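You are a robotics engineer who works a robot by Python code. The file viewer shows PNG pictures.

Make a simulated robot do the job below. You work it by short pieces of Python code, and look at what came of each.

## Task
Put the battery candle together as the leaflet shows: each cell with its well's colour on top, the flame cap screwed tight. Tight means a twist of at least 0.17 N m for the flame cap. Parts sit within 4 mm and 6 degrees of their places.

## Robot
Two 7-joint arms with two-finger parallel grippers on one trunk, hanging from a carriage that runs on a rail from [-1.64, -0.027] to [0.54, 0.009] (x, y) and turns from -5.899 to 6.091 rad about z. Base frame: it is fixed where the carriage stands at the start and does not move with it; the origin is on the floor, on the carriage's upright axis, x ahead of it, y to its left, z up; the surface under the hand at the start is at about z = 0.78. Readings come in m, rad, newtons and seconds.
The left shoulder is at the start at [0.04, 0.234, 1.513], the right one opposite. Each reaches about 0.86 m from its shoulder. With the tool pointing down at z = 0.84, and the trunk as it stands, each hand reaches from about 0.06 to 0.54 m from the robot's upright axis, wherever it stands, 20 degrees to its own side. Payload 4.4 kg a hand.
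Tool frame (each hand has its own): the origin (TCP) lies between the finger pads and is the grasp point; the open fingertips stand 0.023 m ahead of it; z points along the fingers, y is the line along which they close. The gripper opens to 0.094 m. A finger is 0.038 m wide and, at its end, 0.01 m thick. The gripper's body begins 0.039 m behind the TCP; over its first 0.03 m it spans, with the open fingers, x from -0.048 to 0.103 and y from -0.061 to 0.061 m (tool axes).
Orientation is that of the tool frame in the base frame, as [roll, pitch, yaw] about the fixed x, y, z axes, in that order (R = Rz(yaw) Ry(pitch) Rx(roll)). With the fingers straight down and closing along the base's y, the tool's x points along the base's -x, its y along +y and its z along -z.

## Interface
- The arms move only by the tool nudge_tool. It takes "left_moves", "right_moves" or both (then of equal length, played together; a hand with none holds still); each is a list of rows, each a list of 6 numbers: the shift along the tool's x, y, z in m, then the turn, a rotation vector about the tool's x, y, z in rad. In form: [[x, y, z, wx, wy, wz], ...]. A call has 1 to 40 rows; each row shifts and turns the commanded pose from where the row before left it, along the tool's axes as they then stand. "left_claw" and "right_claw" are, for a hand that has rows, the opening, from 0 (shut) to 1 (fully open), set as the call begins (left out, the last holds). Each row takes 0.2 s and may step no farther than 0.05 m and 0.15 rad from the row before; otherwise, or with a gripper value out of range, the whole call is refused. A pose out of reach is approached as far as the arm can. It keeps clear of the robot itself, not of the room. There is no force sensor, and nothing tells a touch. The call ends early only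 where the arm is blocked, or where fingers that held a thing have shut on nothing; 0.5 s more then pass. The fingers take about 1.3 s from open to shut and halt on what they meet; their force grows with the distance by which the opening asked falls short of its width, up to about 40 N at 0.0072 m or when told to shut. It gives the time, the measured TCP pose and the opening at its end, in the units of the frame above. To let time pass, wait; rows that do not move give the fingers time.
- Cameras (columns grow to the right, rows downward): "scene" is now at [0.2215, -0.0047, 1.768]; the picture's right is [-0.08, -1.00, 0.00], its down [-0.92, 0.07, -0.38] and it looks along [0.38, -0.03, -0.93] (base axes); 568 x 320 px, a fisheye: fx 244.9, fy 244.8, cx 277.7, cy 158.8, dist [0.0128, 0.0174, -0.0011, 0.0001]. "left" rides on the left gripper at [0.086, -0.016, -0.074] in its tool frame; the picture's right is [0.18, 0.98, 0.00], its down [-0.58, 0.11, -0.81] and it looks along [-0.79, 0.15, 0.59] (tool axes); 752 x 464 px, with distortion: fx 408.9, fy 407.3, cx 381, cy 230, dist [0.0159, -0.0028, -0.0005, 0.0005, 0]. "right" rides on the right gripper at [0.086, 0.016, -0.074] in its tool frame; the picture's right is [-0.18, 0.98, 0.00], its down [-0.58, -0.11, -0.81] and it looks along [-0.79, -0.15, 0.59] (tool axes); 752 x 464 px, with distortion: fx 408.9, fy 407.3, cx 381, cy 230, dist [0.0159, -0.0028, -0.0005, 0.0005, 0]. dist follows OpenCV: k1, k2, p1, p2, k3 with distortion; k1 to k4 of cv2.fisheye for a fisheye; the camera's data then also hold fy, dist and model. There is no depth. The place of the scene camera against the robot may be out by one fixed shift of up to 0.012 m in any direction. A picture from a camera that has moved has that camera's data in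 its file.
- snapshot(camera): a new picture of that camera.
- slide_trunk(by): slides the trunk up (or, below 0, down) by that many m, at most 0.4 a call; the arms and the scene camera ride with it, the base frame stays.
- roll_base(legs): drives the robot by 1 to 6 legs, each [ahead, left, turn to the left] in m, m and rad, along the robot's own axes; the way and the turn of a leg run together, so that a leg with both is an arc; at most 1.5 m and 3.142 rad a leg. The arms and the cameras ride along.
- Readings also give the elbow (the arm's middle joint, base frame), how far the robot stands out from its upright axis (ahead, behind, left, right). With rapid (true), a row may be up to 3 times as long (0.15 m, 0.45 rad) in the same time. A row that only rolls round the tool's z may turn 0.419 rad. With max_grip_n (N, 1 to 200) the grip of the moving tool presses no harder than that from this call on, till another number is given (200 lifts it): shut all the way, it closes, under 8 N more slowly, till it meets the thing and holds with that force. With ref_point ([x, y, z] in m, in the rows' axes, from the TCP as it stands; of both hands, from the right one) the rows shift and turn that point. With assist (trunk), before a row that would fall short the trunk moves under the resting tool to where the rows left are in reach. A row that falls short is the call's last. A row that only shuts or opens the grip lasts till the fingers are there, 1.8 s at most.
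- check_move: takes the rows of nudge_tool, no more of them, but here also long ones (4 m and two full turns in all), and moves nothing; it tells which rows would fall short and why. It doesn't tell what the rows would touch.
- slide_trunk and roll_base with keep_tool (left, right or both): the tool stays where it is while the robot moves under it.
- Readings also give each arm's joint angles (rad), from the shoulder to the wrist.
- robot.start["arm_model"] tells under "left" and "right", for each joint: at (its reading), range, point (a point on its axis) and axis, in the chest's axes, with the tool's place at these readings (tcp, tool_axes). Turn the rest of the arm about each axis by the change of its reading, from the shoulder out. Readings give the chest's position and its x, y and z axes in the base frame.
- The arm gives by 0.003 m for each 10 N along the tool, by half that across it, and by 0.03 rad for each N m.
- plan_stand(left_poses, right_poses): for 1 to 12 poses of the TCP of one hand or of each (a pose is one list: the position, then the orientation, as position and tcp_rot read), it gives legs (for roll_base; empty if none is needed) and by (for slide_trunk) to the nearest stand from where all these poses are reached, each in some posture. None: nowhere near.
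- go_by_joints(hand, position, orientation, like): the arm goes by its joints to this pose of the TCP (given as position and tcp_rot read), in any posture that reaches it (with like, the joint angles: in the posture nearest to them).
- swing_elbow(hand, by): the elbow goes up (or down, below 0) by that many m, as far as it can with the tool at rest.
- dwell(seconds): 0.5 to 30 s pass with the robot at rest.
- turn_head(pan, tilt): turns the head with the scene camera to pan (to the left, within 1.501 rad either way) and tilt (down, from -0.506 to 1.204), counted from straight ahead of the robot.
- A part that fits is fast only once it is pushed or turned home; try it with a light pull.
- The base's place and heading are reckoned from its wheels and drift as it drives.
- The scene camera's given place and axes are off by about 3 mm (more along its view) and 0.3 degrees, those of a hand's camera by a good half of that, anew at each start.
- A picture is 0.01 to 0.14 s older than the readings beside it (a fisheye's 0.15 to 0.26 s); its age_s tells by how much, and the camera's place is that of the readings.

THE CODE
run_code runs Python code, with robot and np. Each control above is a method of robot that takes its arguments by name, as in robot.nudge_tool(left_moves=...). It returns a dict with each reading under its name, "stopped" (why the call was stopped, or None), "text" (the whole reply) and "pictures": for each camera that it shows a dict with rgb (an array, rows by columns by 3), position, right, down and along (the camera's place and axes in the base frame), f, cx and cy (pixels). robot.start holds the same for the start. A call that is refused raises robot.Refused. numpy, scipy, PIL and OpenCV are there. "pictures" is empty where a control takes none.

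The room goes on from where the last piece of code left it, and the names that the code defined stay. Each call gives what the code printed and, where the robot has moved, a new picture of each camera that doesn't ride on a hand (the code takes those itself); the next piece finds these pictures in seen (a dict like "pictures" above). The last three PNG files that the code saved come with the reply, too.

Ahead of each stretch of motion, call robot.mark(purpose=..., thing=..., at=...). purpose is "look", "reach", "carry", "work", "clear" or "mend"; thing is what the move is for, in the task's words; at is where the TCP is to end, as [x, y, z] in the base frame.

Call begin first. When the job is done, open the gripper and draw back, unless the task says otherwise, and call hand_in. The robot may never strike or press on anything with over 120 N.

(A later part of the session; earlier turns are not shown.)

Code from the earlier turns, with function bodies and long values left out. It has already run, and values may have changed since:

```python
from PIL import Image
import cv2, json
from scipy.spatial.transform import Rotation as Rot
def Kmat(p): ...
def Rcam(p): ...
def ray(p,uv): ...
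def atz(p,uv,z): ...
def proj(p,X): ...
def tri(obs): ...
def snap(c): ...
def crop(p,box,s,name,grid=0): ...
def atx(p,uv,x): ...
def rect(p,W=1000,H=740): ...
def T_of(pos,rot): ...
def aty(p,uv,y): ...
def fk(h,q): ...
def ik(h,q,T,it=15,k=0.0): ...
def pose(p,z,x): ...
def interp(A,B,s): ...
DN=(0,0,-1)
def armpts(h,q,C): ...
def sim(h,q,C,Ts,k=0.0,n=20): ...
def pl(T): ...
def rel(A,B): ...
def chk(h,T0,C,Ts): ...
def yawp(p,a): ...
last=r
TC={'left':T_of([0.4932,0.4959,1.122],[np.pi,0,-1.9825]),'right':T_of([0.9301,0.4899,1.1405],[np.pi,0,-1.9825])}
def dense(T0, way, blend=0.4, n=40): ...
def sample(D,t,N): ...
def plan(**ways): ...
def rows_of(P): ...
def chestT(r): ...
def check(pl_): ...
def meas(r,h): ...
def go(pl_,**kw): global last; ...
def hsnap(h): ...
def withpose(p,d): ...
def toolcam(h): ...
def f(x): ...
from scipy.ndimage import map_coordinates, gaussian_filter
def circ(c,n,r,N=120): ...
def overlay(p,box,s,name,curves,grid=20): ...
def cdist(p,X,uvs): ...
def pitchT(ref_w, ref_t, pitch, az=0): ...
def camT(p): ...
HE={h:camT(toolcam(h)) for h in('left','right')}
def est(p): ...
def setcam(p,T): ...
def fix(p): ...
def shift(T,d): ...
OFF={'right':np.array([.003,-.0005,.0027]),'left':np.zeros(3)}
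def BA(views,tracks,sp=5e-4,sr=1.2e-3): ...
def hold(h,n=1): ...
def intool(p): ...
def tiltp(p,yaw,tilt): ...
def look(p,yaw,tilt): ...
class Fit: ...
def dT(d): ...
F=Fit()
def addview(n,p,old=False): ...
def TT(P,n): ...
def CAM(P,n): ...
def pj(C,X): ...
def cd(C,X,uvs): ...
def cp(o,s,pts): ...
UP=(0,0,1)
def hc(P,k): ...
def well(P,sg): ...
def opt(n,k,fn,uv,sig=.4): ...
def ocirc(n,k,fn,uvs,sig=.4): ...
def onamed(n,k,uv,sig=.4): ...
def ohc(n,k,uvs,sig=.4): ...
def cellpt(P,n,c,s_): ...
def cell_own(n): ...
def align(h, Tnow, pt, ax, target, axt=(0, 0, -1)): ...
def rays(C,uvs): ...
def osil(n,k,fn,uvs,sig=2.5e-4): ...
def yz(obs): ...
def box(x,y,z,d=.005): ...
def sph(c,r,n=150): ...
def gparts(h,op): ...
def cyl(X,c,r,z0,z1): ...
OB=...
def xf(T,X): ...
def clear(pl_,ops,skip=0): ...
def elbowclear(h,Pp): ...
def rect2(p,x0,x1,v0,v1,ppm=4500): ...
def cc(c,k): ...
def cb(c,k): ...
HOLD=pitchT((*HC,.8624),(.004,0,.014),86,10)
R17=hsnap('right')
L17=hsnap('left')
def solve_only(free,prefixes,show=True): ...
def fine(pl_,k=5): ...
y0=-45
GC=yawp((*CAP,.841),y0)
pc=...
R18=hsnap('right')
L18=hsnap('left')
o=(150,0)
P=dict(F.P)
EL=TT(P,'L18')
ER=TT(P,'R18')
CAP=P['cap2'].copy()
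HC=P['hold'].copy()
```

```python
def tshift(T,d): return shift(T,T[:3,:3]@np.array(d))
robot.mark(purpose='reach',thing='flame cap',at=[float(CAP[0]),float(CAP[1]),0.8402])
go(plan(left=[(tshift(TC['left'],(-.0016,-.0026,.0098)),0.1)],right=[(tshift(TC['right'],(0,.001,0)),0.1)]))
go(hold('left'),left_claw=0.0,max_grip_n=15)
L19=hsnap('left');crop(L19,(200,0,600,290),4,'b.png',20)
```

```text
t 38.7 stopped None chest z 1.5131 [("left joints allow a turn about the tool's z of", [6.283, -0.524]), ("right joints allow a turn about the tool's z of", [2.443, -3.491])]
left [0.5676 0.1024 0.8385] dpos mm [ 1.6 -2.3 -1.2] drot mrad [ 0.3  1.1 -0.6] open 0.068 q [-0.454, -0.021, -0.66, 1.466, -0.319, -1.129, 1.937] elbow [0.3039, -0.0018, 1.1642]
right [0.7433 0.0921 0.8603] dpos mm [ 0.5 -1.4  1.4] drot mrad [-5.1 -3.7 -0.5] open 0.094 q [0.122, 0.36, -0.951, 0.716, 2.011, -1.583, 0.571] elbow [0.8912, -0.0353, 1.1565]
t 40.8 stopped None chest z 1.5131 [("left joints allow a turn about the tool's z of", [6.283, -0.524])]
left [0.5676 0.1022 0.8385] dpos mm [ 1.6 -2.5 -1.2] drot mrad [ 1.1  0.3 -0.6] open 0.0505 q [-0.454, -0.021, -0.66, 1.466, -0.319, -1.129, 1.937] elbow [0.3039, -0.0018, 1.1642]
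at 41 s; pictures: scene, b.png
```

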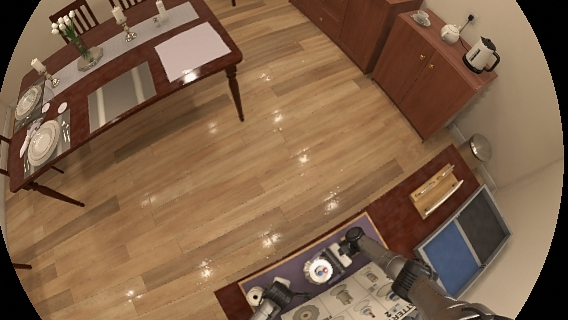

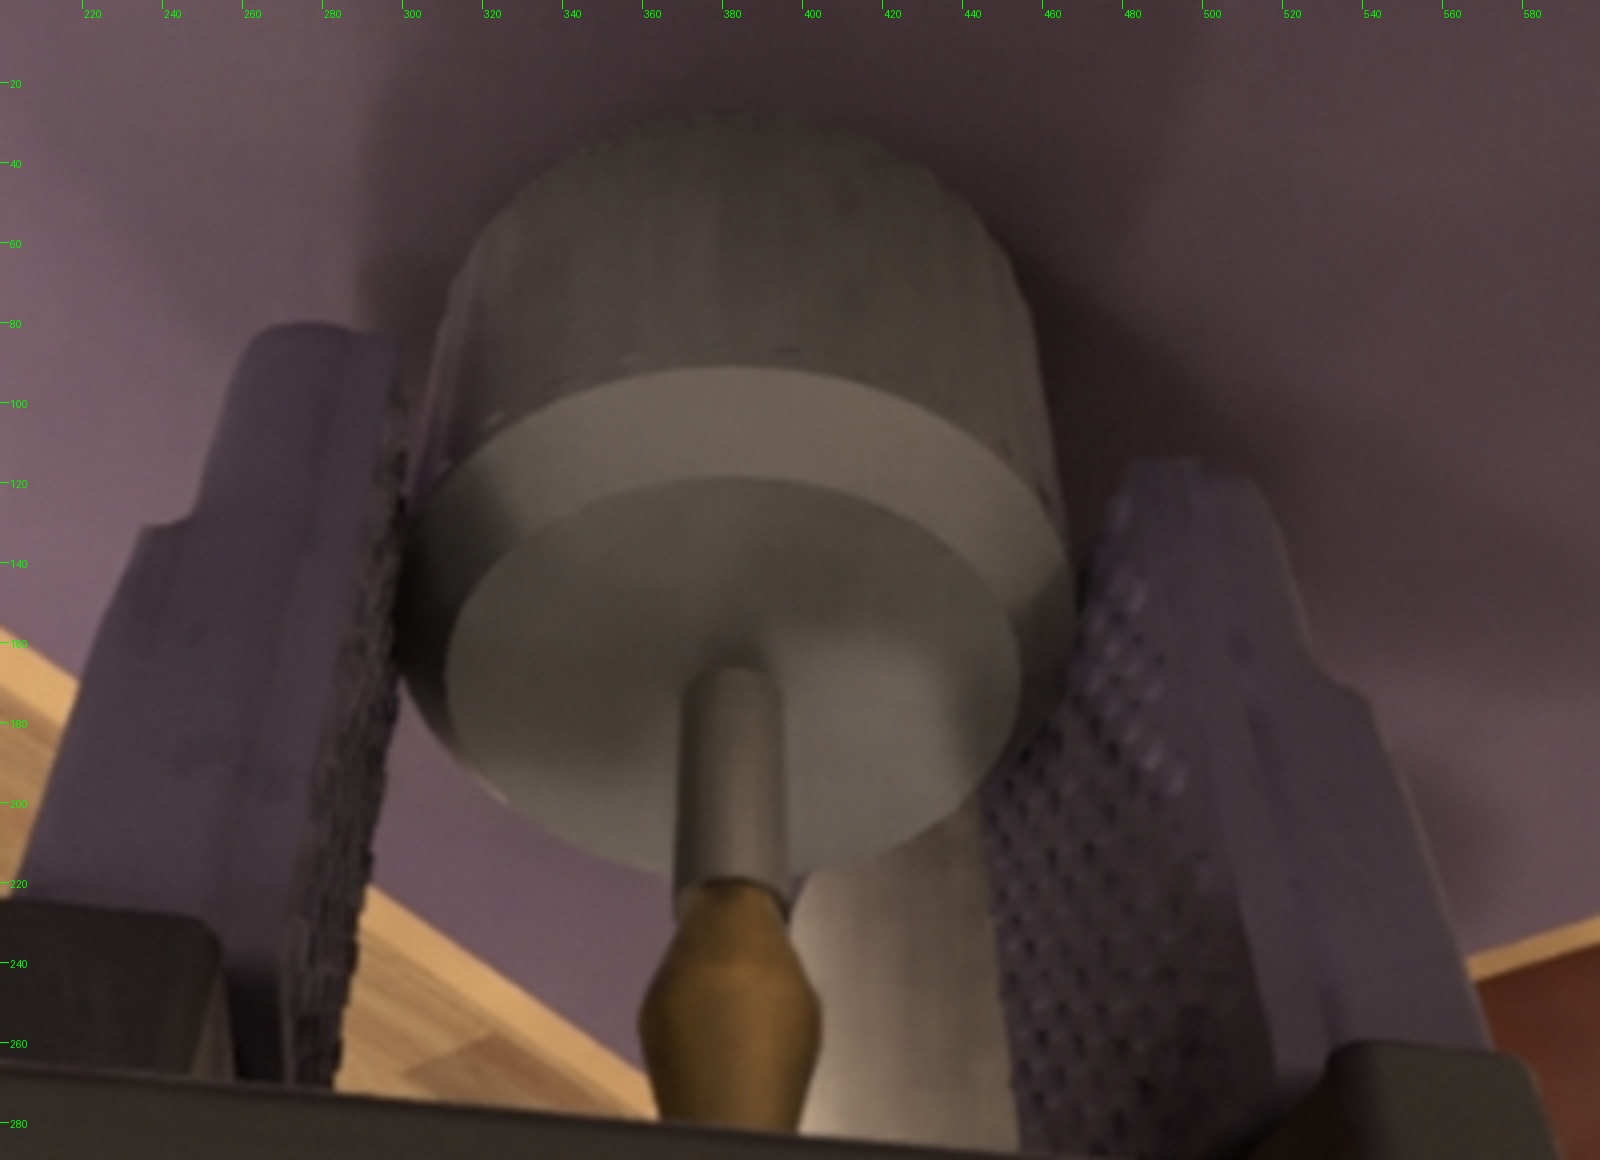

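```python
OFF['left']=np.array([.0015,-.0015,.0005]);OB['cap']=lambda X:np.ones(len(X))
ON=shift(yawp((*HC,.972),y0),-OFF['left'])
pc=plan(left=[(shift(TC['left'],(0,0,.06)),0.5),(shift(ON,(-.08,.005,.018)),0.8),(shift(ON,(0,0,.018)),0.6),(ON,0.3)],right=[(TC['right'],1)])
check(pc);clear(fine(pc),dict(right=.083,left=.05))
CP=np.concatenate([circ((0,0,z),UP,r_,40) for z,r_ in((.048,.026),(.03,.026),(.048,.015))])
print('cap clearance',[round(1e3*min(OB[k](xf(T,CP)).min() for T in fine(pc)['left'])) for k in('holder','sleeve')])
robot.mark(purpose='carry',thing='flame cap onto the holder; right hand holds the dish',at=[float(HC[0]),float(HC[1]),0.943])
go(pc,right_claw=0.0)
R20=hsnap('right');L20=hsnap('left');print(est(L20)[:3,3]-np.r_[HC,0])
crop(R20,(150,0,650,300),3,'a.png',20);crop(L20,(200,0,600,290),4,'b.png',20)
```

```text
rows 9 every row is in reach
left [-0.38 -0.33 -0.8   1.54 -0.5  -1.5   1.96] elbow [ 0.4246 -0.0206  1.1832] leaf 0.153 miny -0.04 min|q6| 1.21
right [ 0.13  0.35 -0.95  0.7   2.01 -1.59  0.56] elbow [ 0.8893 -0.0328  1.1581] leaf 0.121 miny -0.03 min|q6| 1.59
left {'holder': '32 finger@44', 'cap': '1000 finger@0', 'sleeve': '9 body@0', 'leaf': '66 finger@0', 'cradle': '164 finger@44', 'mat': '28 finger@0', 'hand': '27 finger@44'}
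right {'holder': '-1 finger@10', 'cap': '1000 finger@0', 'sleeve': '198 finger@0', 'leaf': '50 finger@43', 'cradle': '10 wrist@37', 'mat': '20 body@37', 'hand': '27 cam@44'}
cap clearance [5, 27]
t 43.7 stopped None chest z 1.5135 [("left joints allow a turn about the tool's z of", [6.283, 0.0]), ("right joints allow a turn about the tool's z of", [2.443, -3.491])]
left [0.7281 0.0925 0.9724] dpos mm [-0.   1.7  0.9] drot mrad [ 2.4  3.2 -2.6] open 0.0504 q [-0.126, -0.154, -1.105, 1.539, -0.183, -1.623, 2.288] elbow [0.3999, 0.0759, 1.1509]
right [0.7437 0.0902 0.8582] dpos mm [ 0.9 -3.3 -0.7] drot mrad [-5.7 -3.8 -0.6] open 0.0806 q [0.124, 0.36, -0.951, 0.71, 2.011, -1.585, 0.569] elbow [0.8887, -0.0359, 1.1584]
[-0.0018  0.003   0.9723]
at 44 s; pictures: scene, a.png, b.png
```

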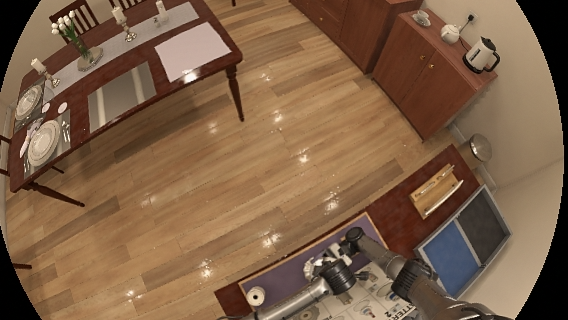

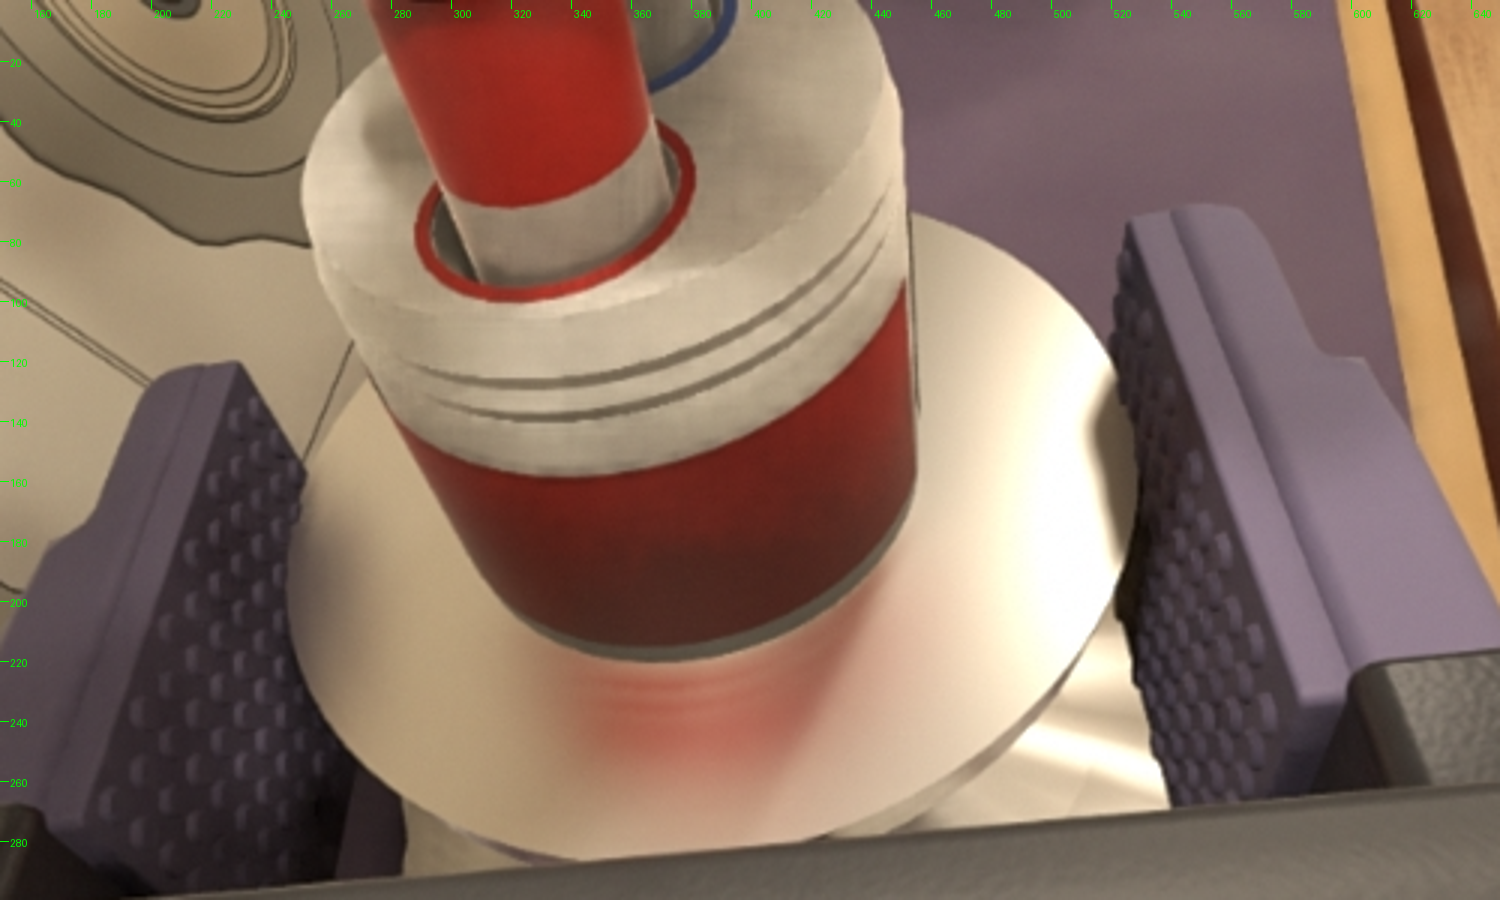

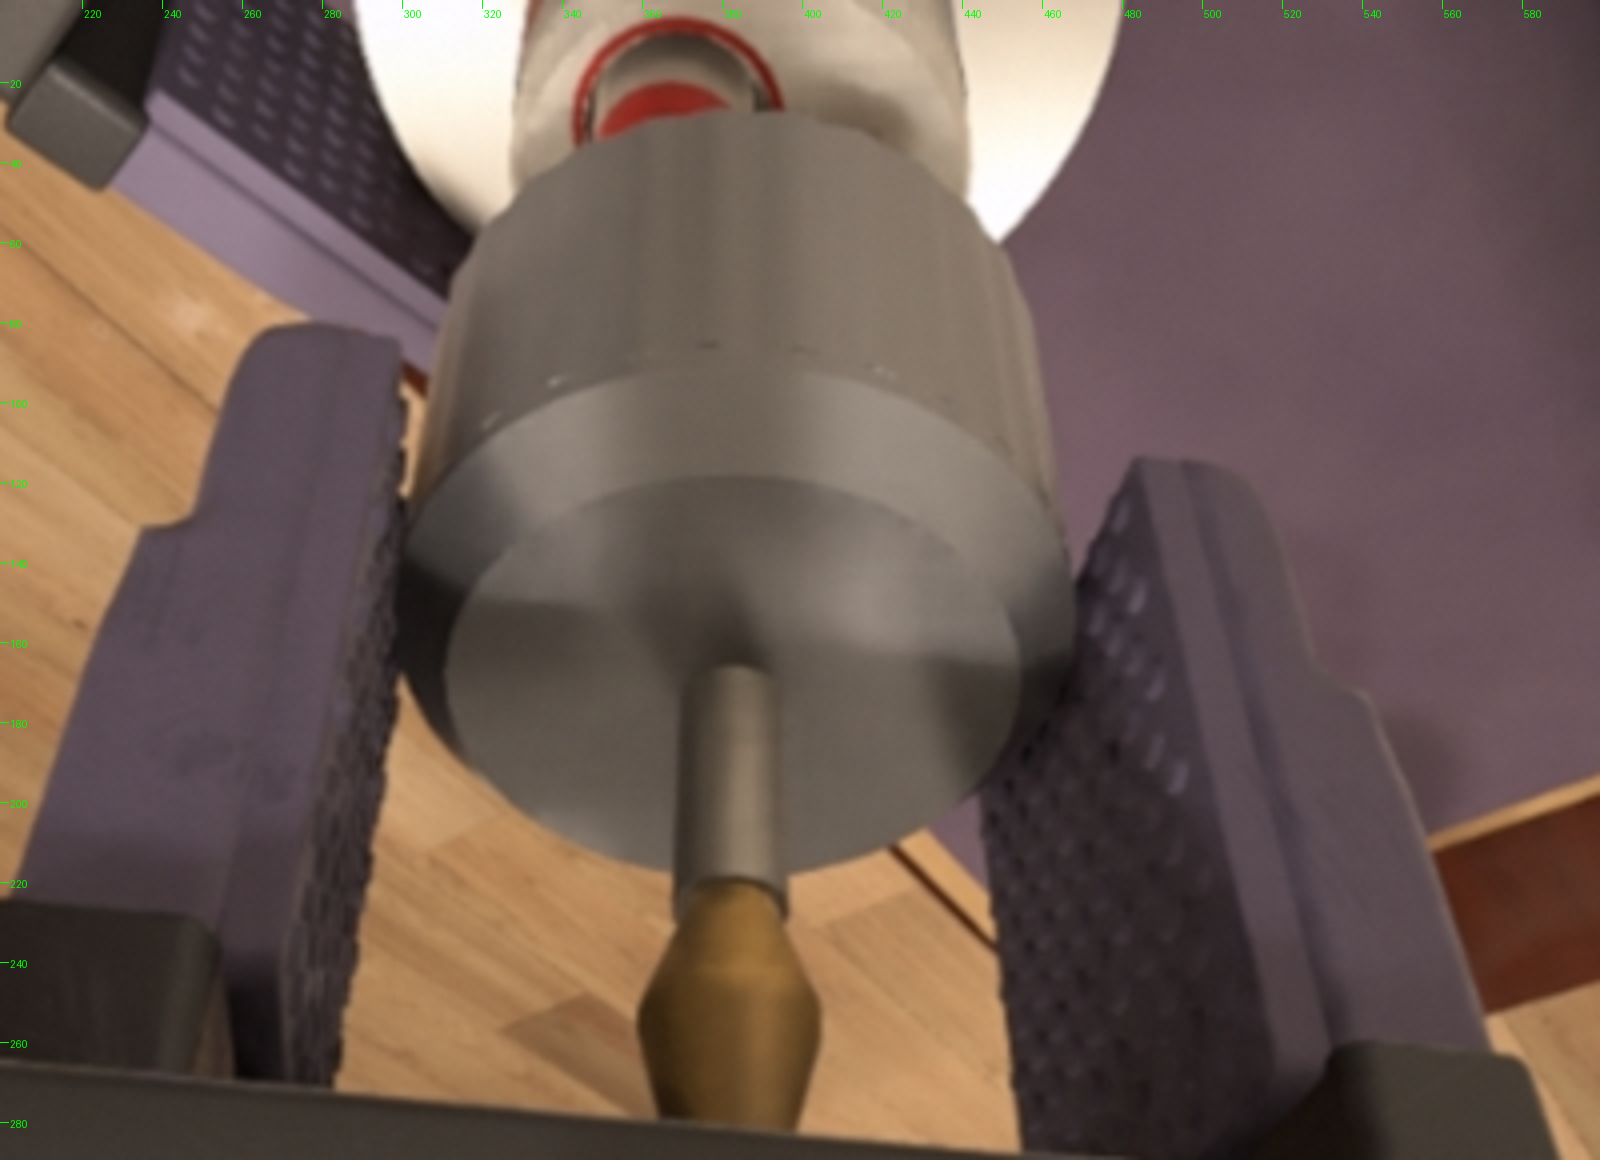

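```python
addview('L20',L20);o=(200,0)
F.par('hold2',HC,[1e-3,1e-3])
ocirc('L20','dish',cc('hold2','dish'),cp(o,4,[(355,10),(370,80),(410,165),(470,230),(1120,10),(1100,100),(1060,175),(1005,237)]),.6)
ocirc('L20','ring',lambda P:circ(np.r_[P['hold2']+P['well'],P['top'][0]],UP,P['ring'][0]),cp(o,4,[(578,130),(590,80),(630,38),(680,23),(730,38),(765,72),(777,102)]),.5)
F.par('cin',(0,0,.017,0,0),[2e-3,3e-4,2e-3,.01,.02])
def capin(P,n,k,dz):
    x=P[k];ax=np.array([x[4],x[3],1.]);ax/=np.linalg.norm(ax);T=TT(P,n);return xf(T,x[:3]+ax*dz),T[:3,:3]@ax
ocirc('L20','sh',lambda P:circ(*capin(P,'L20','cin',0),P['capsh'][1]),cp(o,4,[(410,540),(460,468),(560,402),(900,400),(1000,460),(1060,545),(1075,620)]),.6)
ocirc('L20','tp',lambda P:circ(*capin(P,'L20','cin',-.0056),P['captop'][1]),cp(o,4,[(445,680),(480,585),(650,485),(740,475),(860,497),(1020,680),(970,800),(850,865),(600,857),(510,805)]),.6)
ocirc('L20','bt',lambda P:circ(*capin(P,'L20','cin',.0307),P['capsh'][1]),cp(o,4,[(455,275),(530,180),(620,130),(740,109),(860,128),(950,190),(1015,280)]),1)
P=solve_only(['hold2','v_L20','cin'],['L20'])
b,ax=capin(P,'L20','cin',.0307);print(1e3*(b-np.r_[P['hold2'],.9005]),ax)
```

```text
cost 55.97826271319753 191 {'L20:dish': 1.3, 'L20:ring': 0.6, 'L20:sh': 1.0, 'L20:tp': 1.0, 'L20:bt': 0.8}
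hold2 [729.8  89.6] +- [0.5 0.5]
v_L20 [ 0.   0.1  0.2 -0.5  0.1 -0.1] +- [0.4 0.5 0.4 1.2 1.2 1.2]
cin [ 0.4  0.1 16.2  3.6  7.8] +- [0.2 0.1 0.2 4.8 4.3]
[-2.0181  2.2993 24.6874] [-0.0015 -0.0058 -1.    ]
at 44 s; pictures: none, as the robot has not moved
```

```python
pc=plan(left=[(shift(TC['left'],(.002,-.0023,-.007)),0.12),(shift(TC['left'],(.002,-.0023,-.0225)),0.15)]);check(pc);go(pc)
R21=hsnap('right');L21=hsnap('left');print(est(L21)[:3,3]-np.r_[HC,0])
crop(R21,(200,0,550,200),4,'a.png',20);crop(L21,(250,0,520,130),6,'b.png',20)
```

```text
rows 4 every row is in reach
left [-0.12 -0.16 -1.1   1.46 -0.18 -1.55  2.3 ] elbow [0.4055 0.0754 1.149 ] leaf 0.182 miny 0.07 min|q6| 1.55
t 44.9 stopped None chest z 1.5131 [("left joints allow a turn about the tool's z of", [6.283, 0.0])]
left [0.7309 0.0884 0.9488] dpos mm [ 0.8 -0.1 -0.2] drot mrad [-4.  -1.7  0.4] open 0.0504 q [-0.101, -0.152, -1.124, 1.457, -0.154, -1.552, 2.323] elbow [0.4021, 0.0814, 1.1476]
[ 0.0012 -0.0007  0.9494]
at 45 s; pictures: scene, a.png, b.png
```

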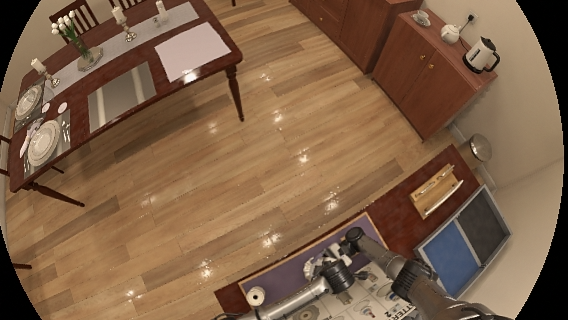

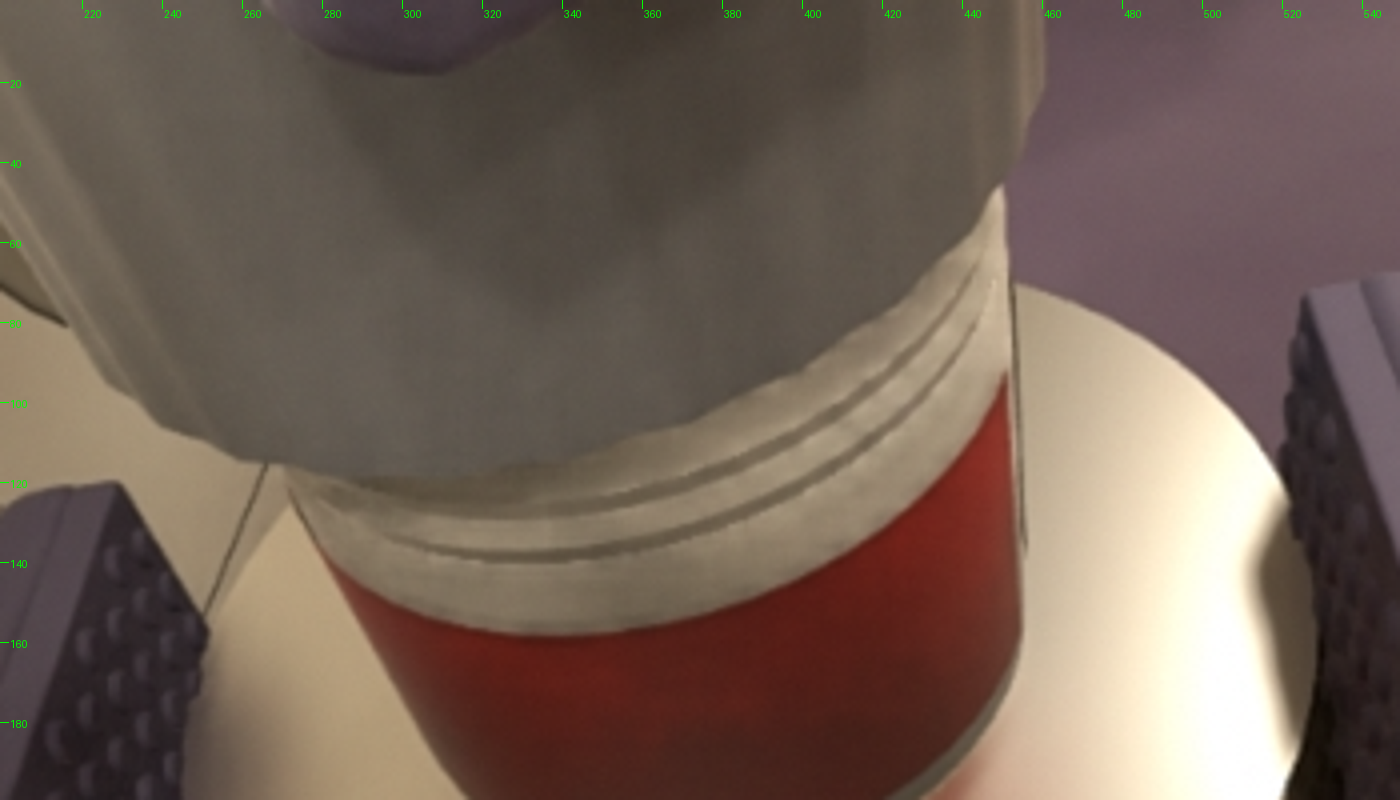

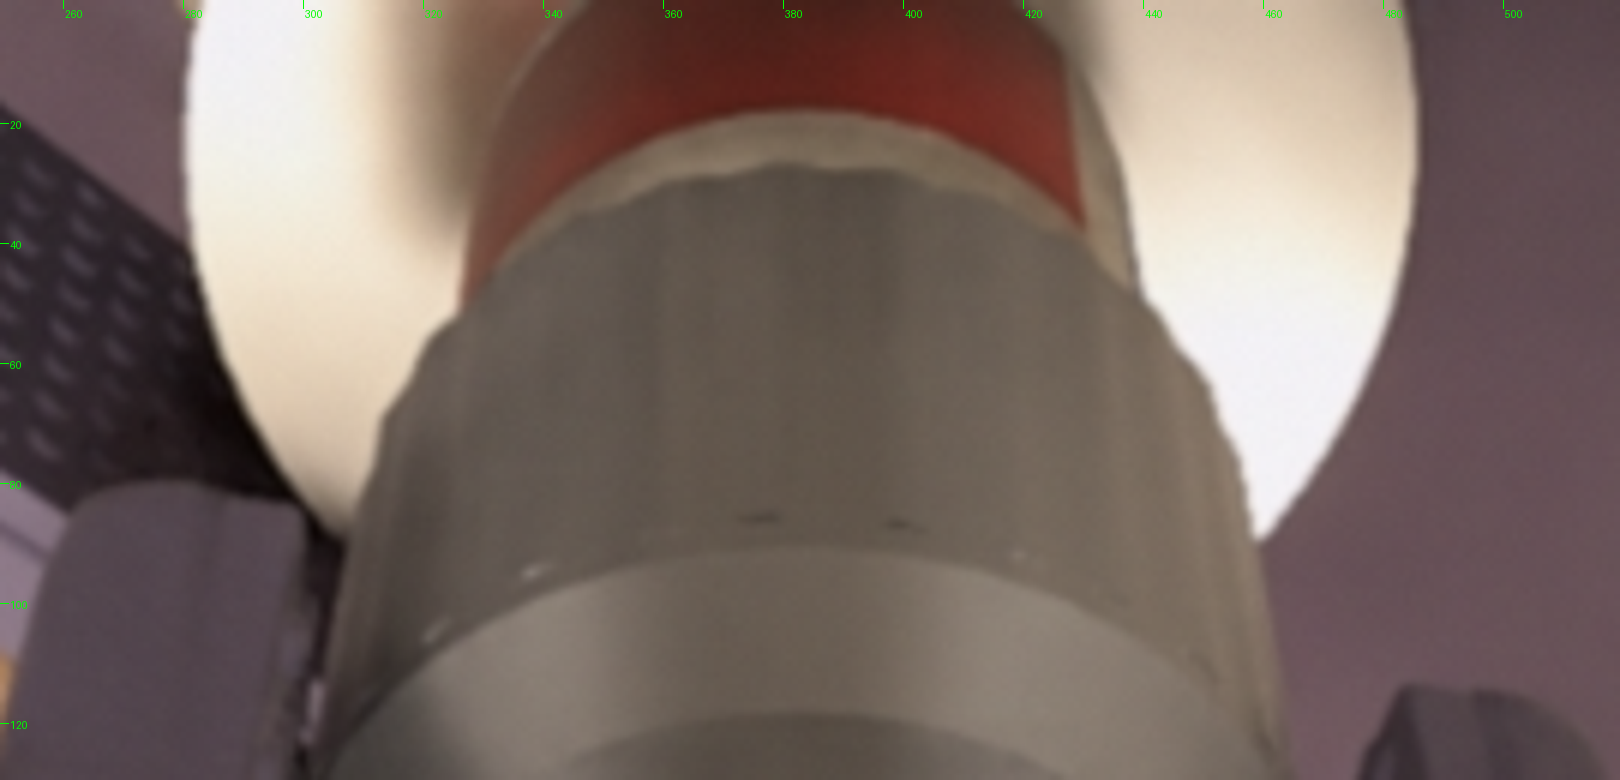

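```python
addview('L21',L21);addview('R21',R21)
o=(150,0)
ocirc('R21','top',cc('hold2','top'),cp(o,3,[(385,57),(330,120),(301,195),(335,272),(885,60),(865,5)]),.7)
ocirc('R21','dish',cc('hold2','dish'),cp(o,3,[(300,500),(290,610),(335,725),(440,820),(900,805),(1040,705),(1100,340),(1010,252),(925,214)]),.6)
o=(200,0)
ocirc('R21','bt',cc('hold2','bt'),cp(o,4,[(345,575),(440,621),(560,636),(700,616),(830,565),(930,490),(990,410)]),.6)
ocirc('R21','cb',lambda P:circ(*capin(P,'L21','cin',.0307),P['capsh'][1]),cp(o,4,[(110,387),(165,430),(240,463),(340,475),(450,475),(570,460),(690,423),(800,367),(890,305),(970,230),(1020,155),(1043,90)]),1)
o=(250,0)
ocirc('L21','bt',cc('hold2','bt'),cp(o,6,[(505,255),(590,172),(700,120),(800,107),(920,125),(1010,168),(1075,225)]),.5)
ocirc('L21','dish',cc('hold2','dish'),cp(o,6,[(190,10),(183,150),(200,310),(260,460),(1408,10),(1419,140),(1395,310),(1330,455),(1270,532)]),.6)
P=solve_only(['hold2','v_L20','cin','v_L21','v_R21'],['L20','L21','R21'])
b,ax=capin(P,'L21','cin',.0307);print(1e3*(b-np.r_[P['hold2'],.9005]),ax,TT(P,'L21')[:3,3]-np.r_[P['hold2'],0])
c=setcam(R21,CAM(P,'R21'))
overlay(setcam(R20,CAM(P,'R21')),(200,0,550,200),4,'a.png',[circ((*P['hold2'],z),UP,.0225) for z in(.8945,.892)])
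Ls=[TC['left']]+[shift(TC['left'],(0,0,-.008))@dT([0,0,0,0,0,np.radians(15*i)]) for i in range(0,27)]
print(robot.check_move(left_moves=rows_of(Ls))['text'])
```

```text
cost 82.95874370226579 253 {'L20:dish': 1.3, 'L20:ring': 0.7, 'L20:sh': 1.3, 'L20:tp': 1.1, 'L20:bt': 0.6, 'R21:top': 1.1, 'R21:dish': 0.9, 'R21:bt': 0.6, 'R21:cb': 0.6, 'L21:bt': 0.9, 'L21:dish': 1.6}
hold2 [730.   89.2] +- [0.3 0.3]
v_L20 [ 0.4  0.2  0.3 -0.6  0.2 -0. ] +- [0.3 0.3 0.4 1.2 1.2 1.2]
cin [ 0.7  0.  15.7  4.9 10.4] +- [0.1 0.1 0.2 4.3 3.7]
v_L21 [-0.  -0.3 -0.1  0.7 -0.   0. ] +- [0.3 0.3 0.2 1.2 1.2 1.2]
v_R21 [0.1 0.3 0.4 0.1 0.6 1.2] +- [0.1 0.3 0.3 1.2 1.1 1.1]
[ 1.5346 -1.2872  2.6064] [ 0.0049 -0.013  -0.9999] [ 0.0009 -0.0003  0.9495]
left hand would fall short: row 27 (row 27: joint 2, 7 at its end (1 is at the shoulder); short by 0.003 m and 0.297 rad; another posture of the arm reaches the last pose; with assist the robot looks for a place from which the rows are in reach)
at 45 s; pictures: scene, a.png
```

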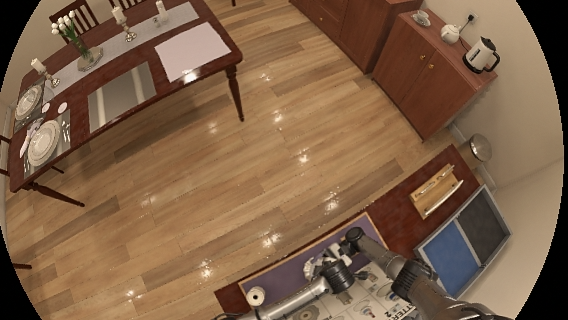

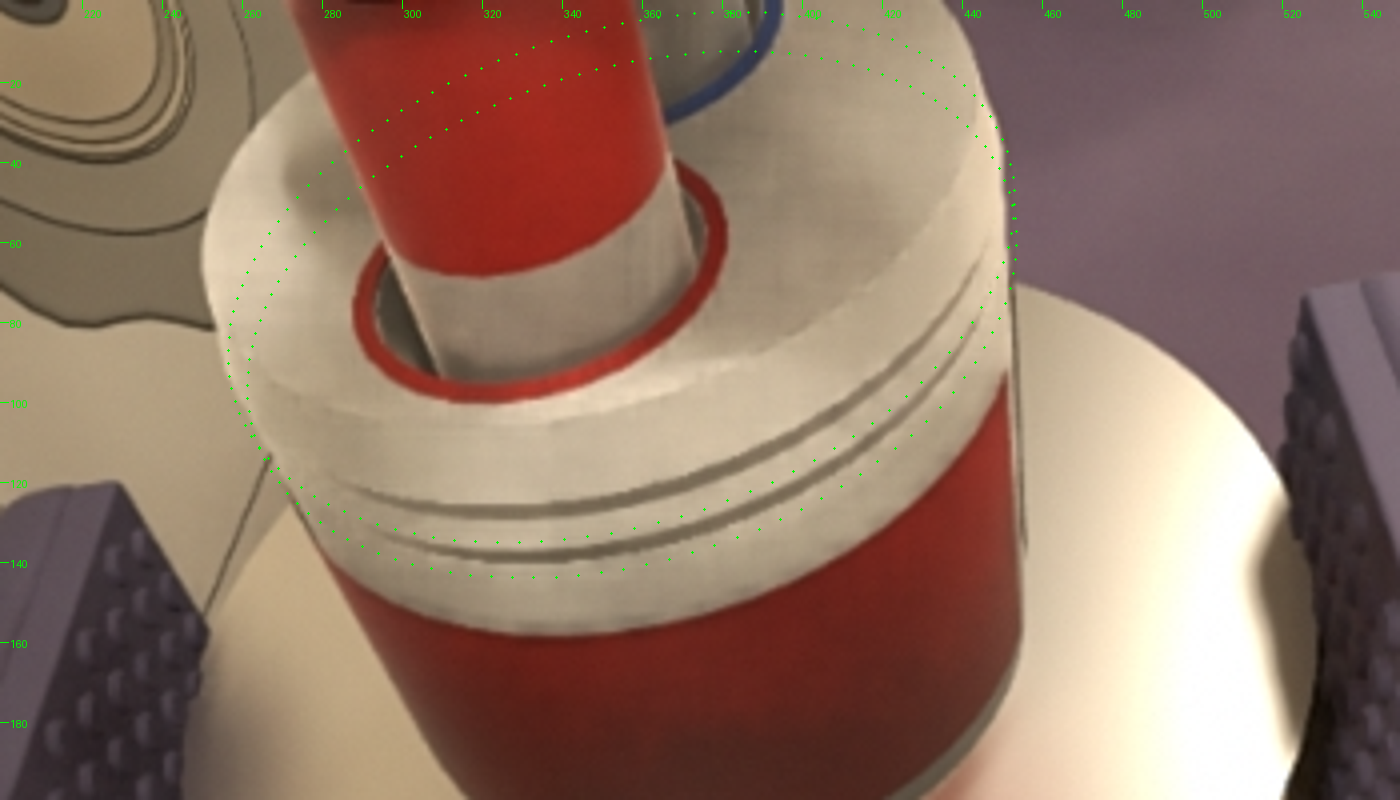

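```python
HC=P['hold2'].copy()
A=align('left',TT(P,'L21'),b,(ax+np.array(DN))/2,np.r_[HC+[.0002,-.0002],.9015])
pc=plan(left=[(A,0.06),(shift(A,(0,0,-.0085)),0.06)]);go(pc)
R22=hsnap('right');L22=hsnap('left');print(est(L22)[:3,3]-np.r_[HC,0])
def capview(R,name='a.png',zs=(.8945,.8905)):
    overlay(setcam(R,CAM(P,'R21')),(200,0,550,230),4,name,[circ((*HC,z),UP,.0256) for z in zs])
capview(R22);crop(L22,(200,0,600,290),4,'b.png',20)
```

```text
t 46.1 stopped None chest z 1.5133 [("left joints allow a turn about the tool's z of", [6.283, 0.0])]
left [0.7294 0.0893 0.9416] dpos mm [ 0.5 -0.   2.7] drot mrad [ 1.  -0.   0.4] open 0.0504 q [-0.101, -0.154, -1.126, 1.436, -0.166, -1.534, 2.327] elbow [0.4021, 0.0814, 1.1476]
[-0.0003  0.0001  0.9426]
at 46 s; pictures: scene, a.png, b.png
```

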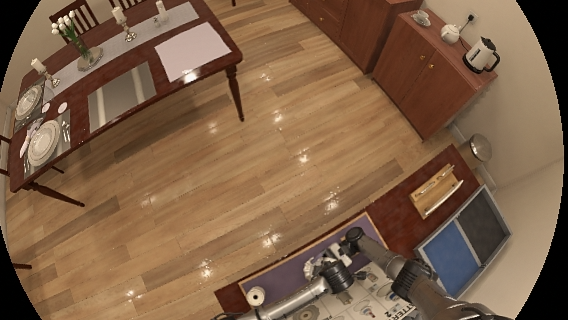

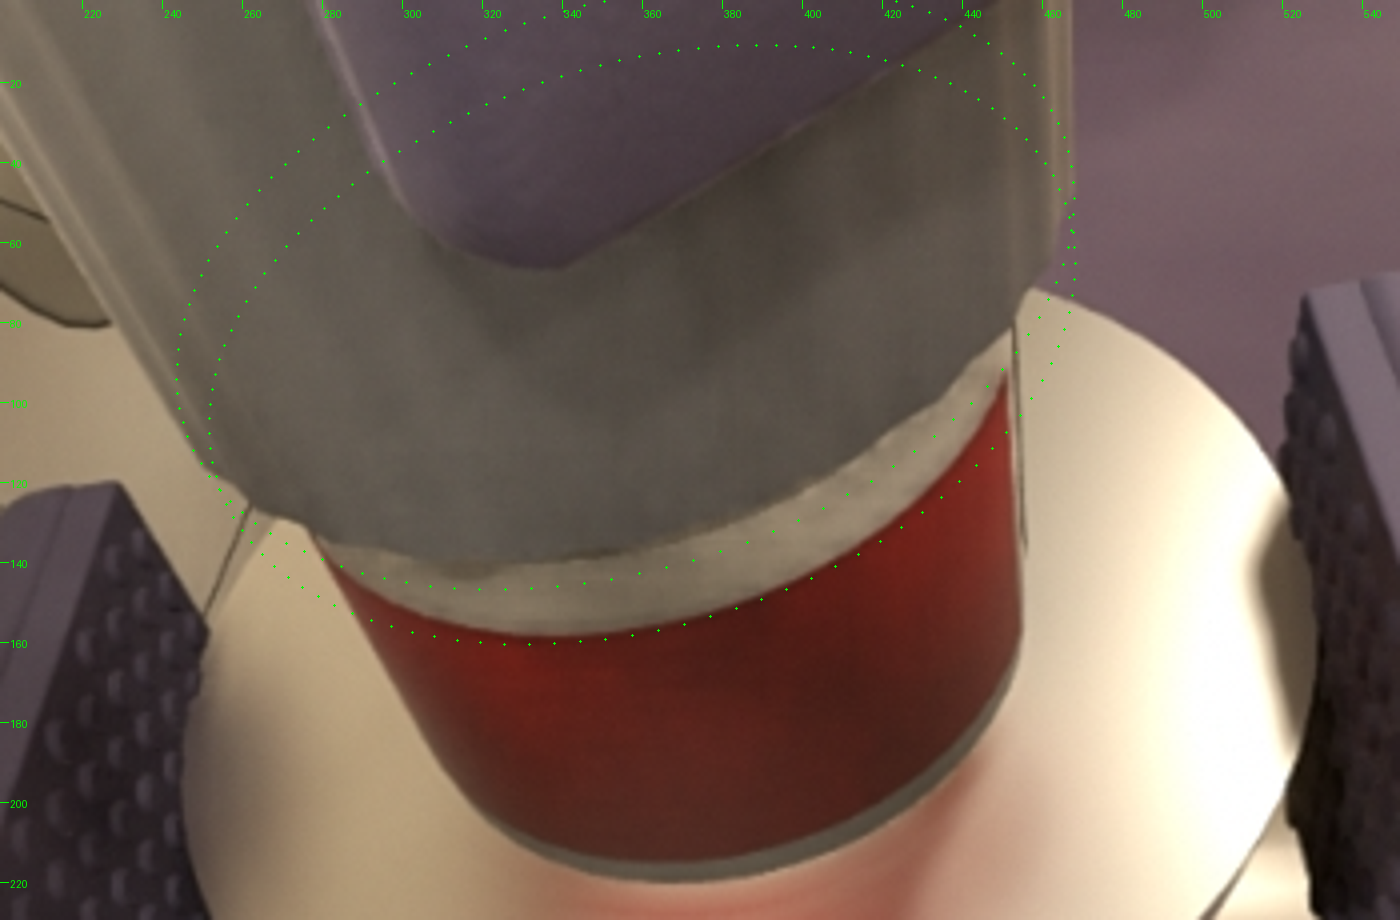

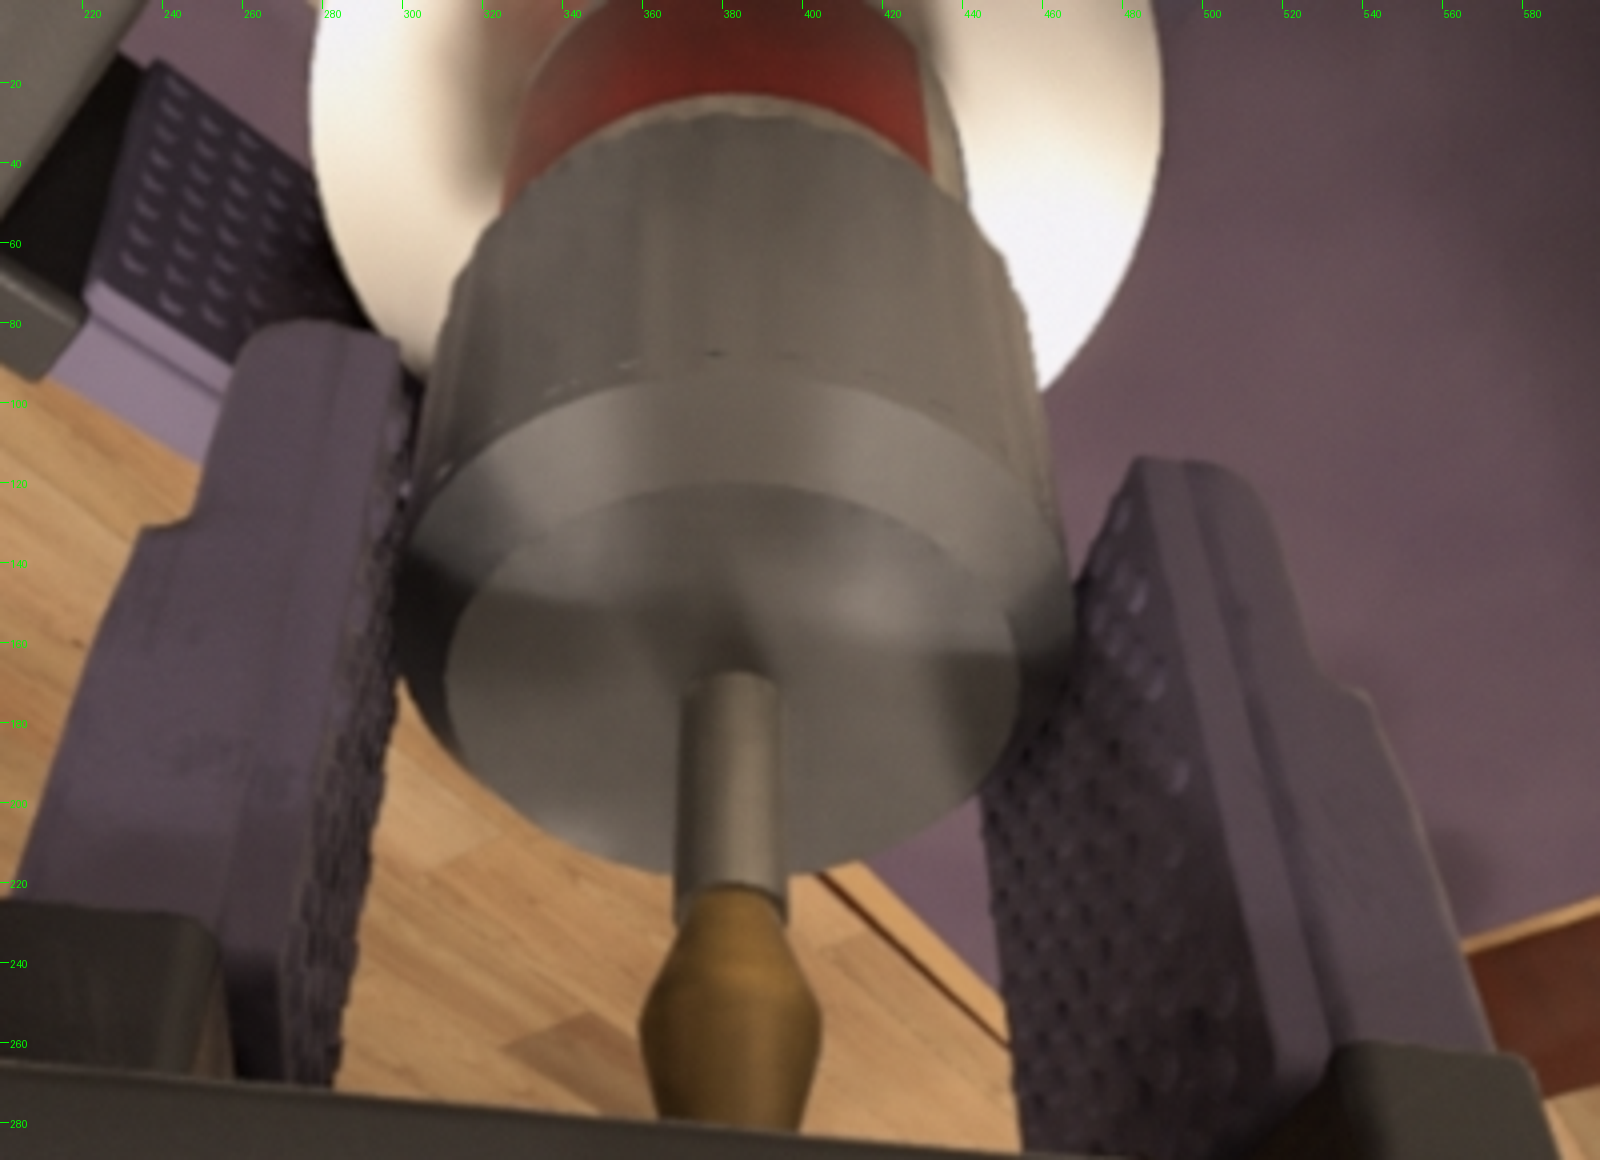

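```python
print(TC['left'][:3,2])
AX=TC['left'][:3,3]+np.r_[HC-est(L22)[:2,3],0]*0.5
def screw(deg,dz,step=8.4):
    n=int(np.ceil(abs(deg)/step));T0=TC['left'];out=[]
    for s in np.linspace(0,1,n+1):
        R=Rot.from_euler('z',-deg*s,degrees=True).as_matrix();T=np.eye(4);T[:3,:3]=R@T0[:3,:3];T[:3,3]=AX+R@(T0[:3,3]-AX)+[0,0,dz*s];out.append(T)
    return dict(left=out)
def unwrap(Lp,zt=(.016,.046),r=.0256,a=(-75,55)):
    C=HE['left']@dT(P['he_left']);A_,Z=np.meshgrid(np.radians(np.linspace(*a,1040)),np.linspace(*zt,150))
    uv=pj(C,np.stack([.0004+r*np.cos(A_),r*np.sin(A_),Z],-1)).reshape(150,1040,2).astype(np.float32)
    g=cv2.remap(Lp['rgb'].astype(np.float32).mean(2),uv[...,0],uv[...,1],cv2.INTER_CUBIC);g=gaussian_filter(g,2)/gaussian_filter(g,45)
    return np.clip(128+1100*(g-1),0,255).astype(np.uint8)
pc=screw(200,-.0008);check(pc);clear(pc,dict(right=.083,left=.05))
robot.mark(purpose='work',thing='screw the flame cap tight',at=[float(HC[0]),float(HC[1]),0.938])
go(pc)
R23=hsnap('right');L23=hsnap('left');print(est(L23)[:3,3]-np.r_[HC,0],last['right_position'],last['right_opening'])
capview(R23);crop(L23,(200,0,600,290),4,'b.png',20);Image.fromarray(np.vstack([unwrap(L22),unwrap(L23)])).save('c.png')
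```

```text
[-0.0025  0.0065 -1.    ]
rows 24 every row is in reach
left [ 0.64 -0.16 -2.04  1.43  0.67 -1.29 -0.35] elbow [0.4991 0.2938 1.2125] leaf 0.177 miny 0.09 min|q6| 1.29
left {'holder': '7 finger@6', 'cap': '1000 finger@0', 'sleeve': '169 cam@18', 'leaf': '87 cam@7', 'cradle': '136 finger@23', 'mat': '121 finger@24', 'hand': '17 body@21'}
t 51.9 stopped None chest z 1.5131 [("left joints allow a turn about the tool's z of", [2.967, -3.491])]
left [0.7294 0.0876 0.9395] dpos mm [ 0.3 -1.5  1.4] drot mrad [0.9 1.2 2.9] open 0.0506 q [0.641, -0.159, -2.032, 1.429, 0.667, -1.302, -0.347] elbow [0.4992, 0.2923, 1.2103]
[-0.0014 -0.0009  0.9407] [0.7437, 0.0902, 0.8582] 0.0806
at 52 s; pictures: scene, a.png, b.png, c.png
```

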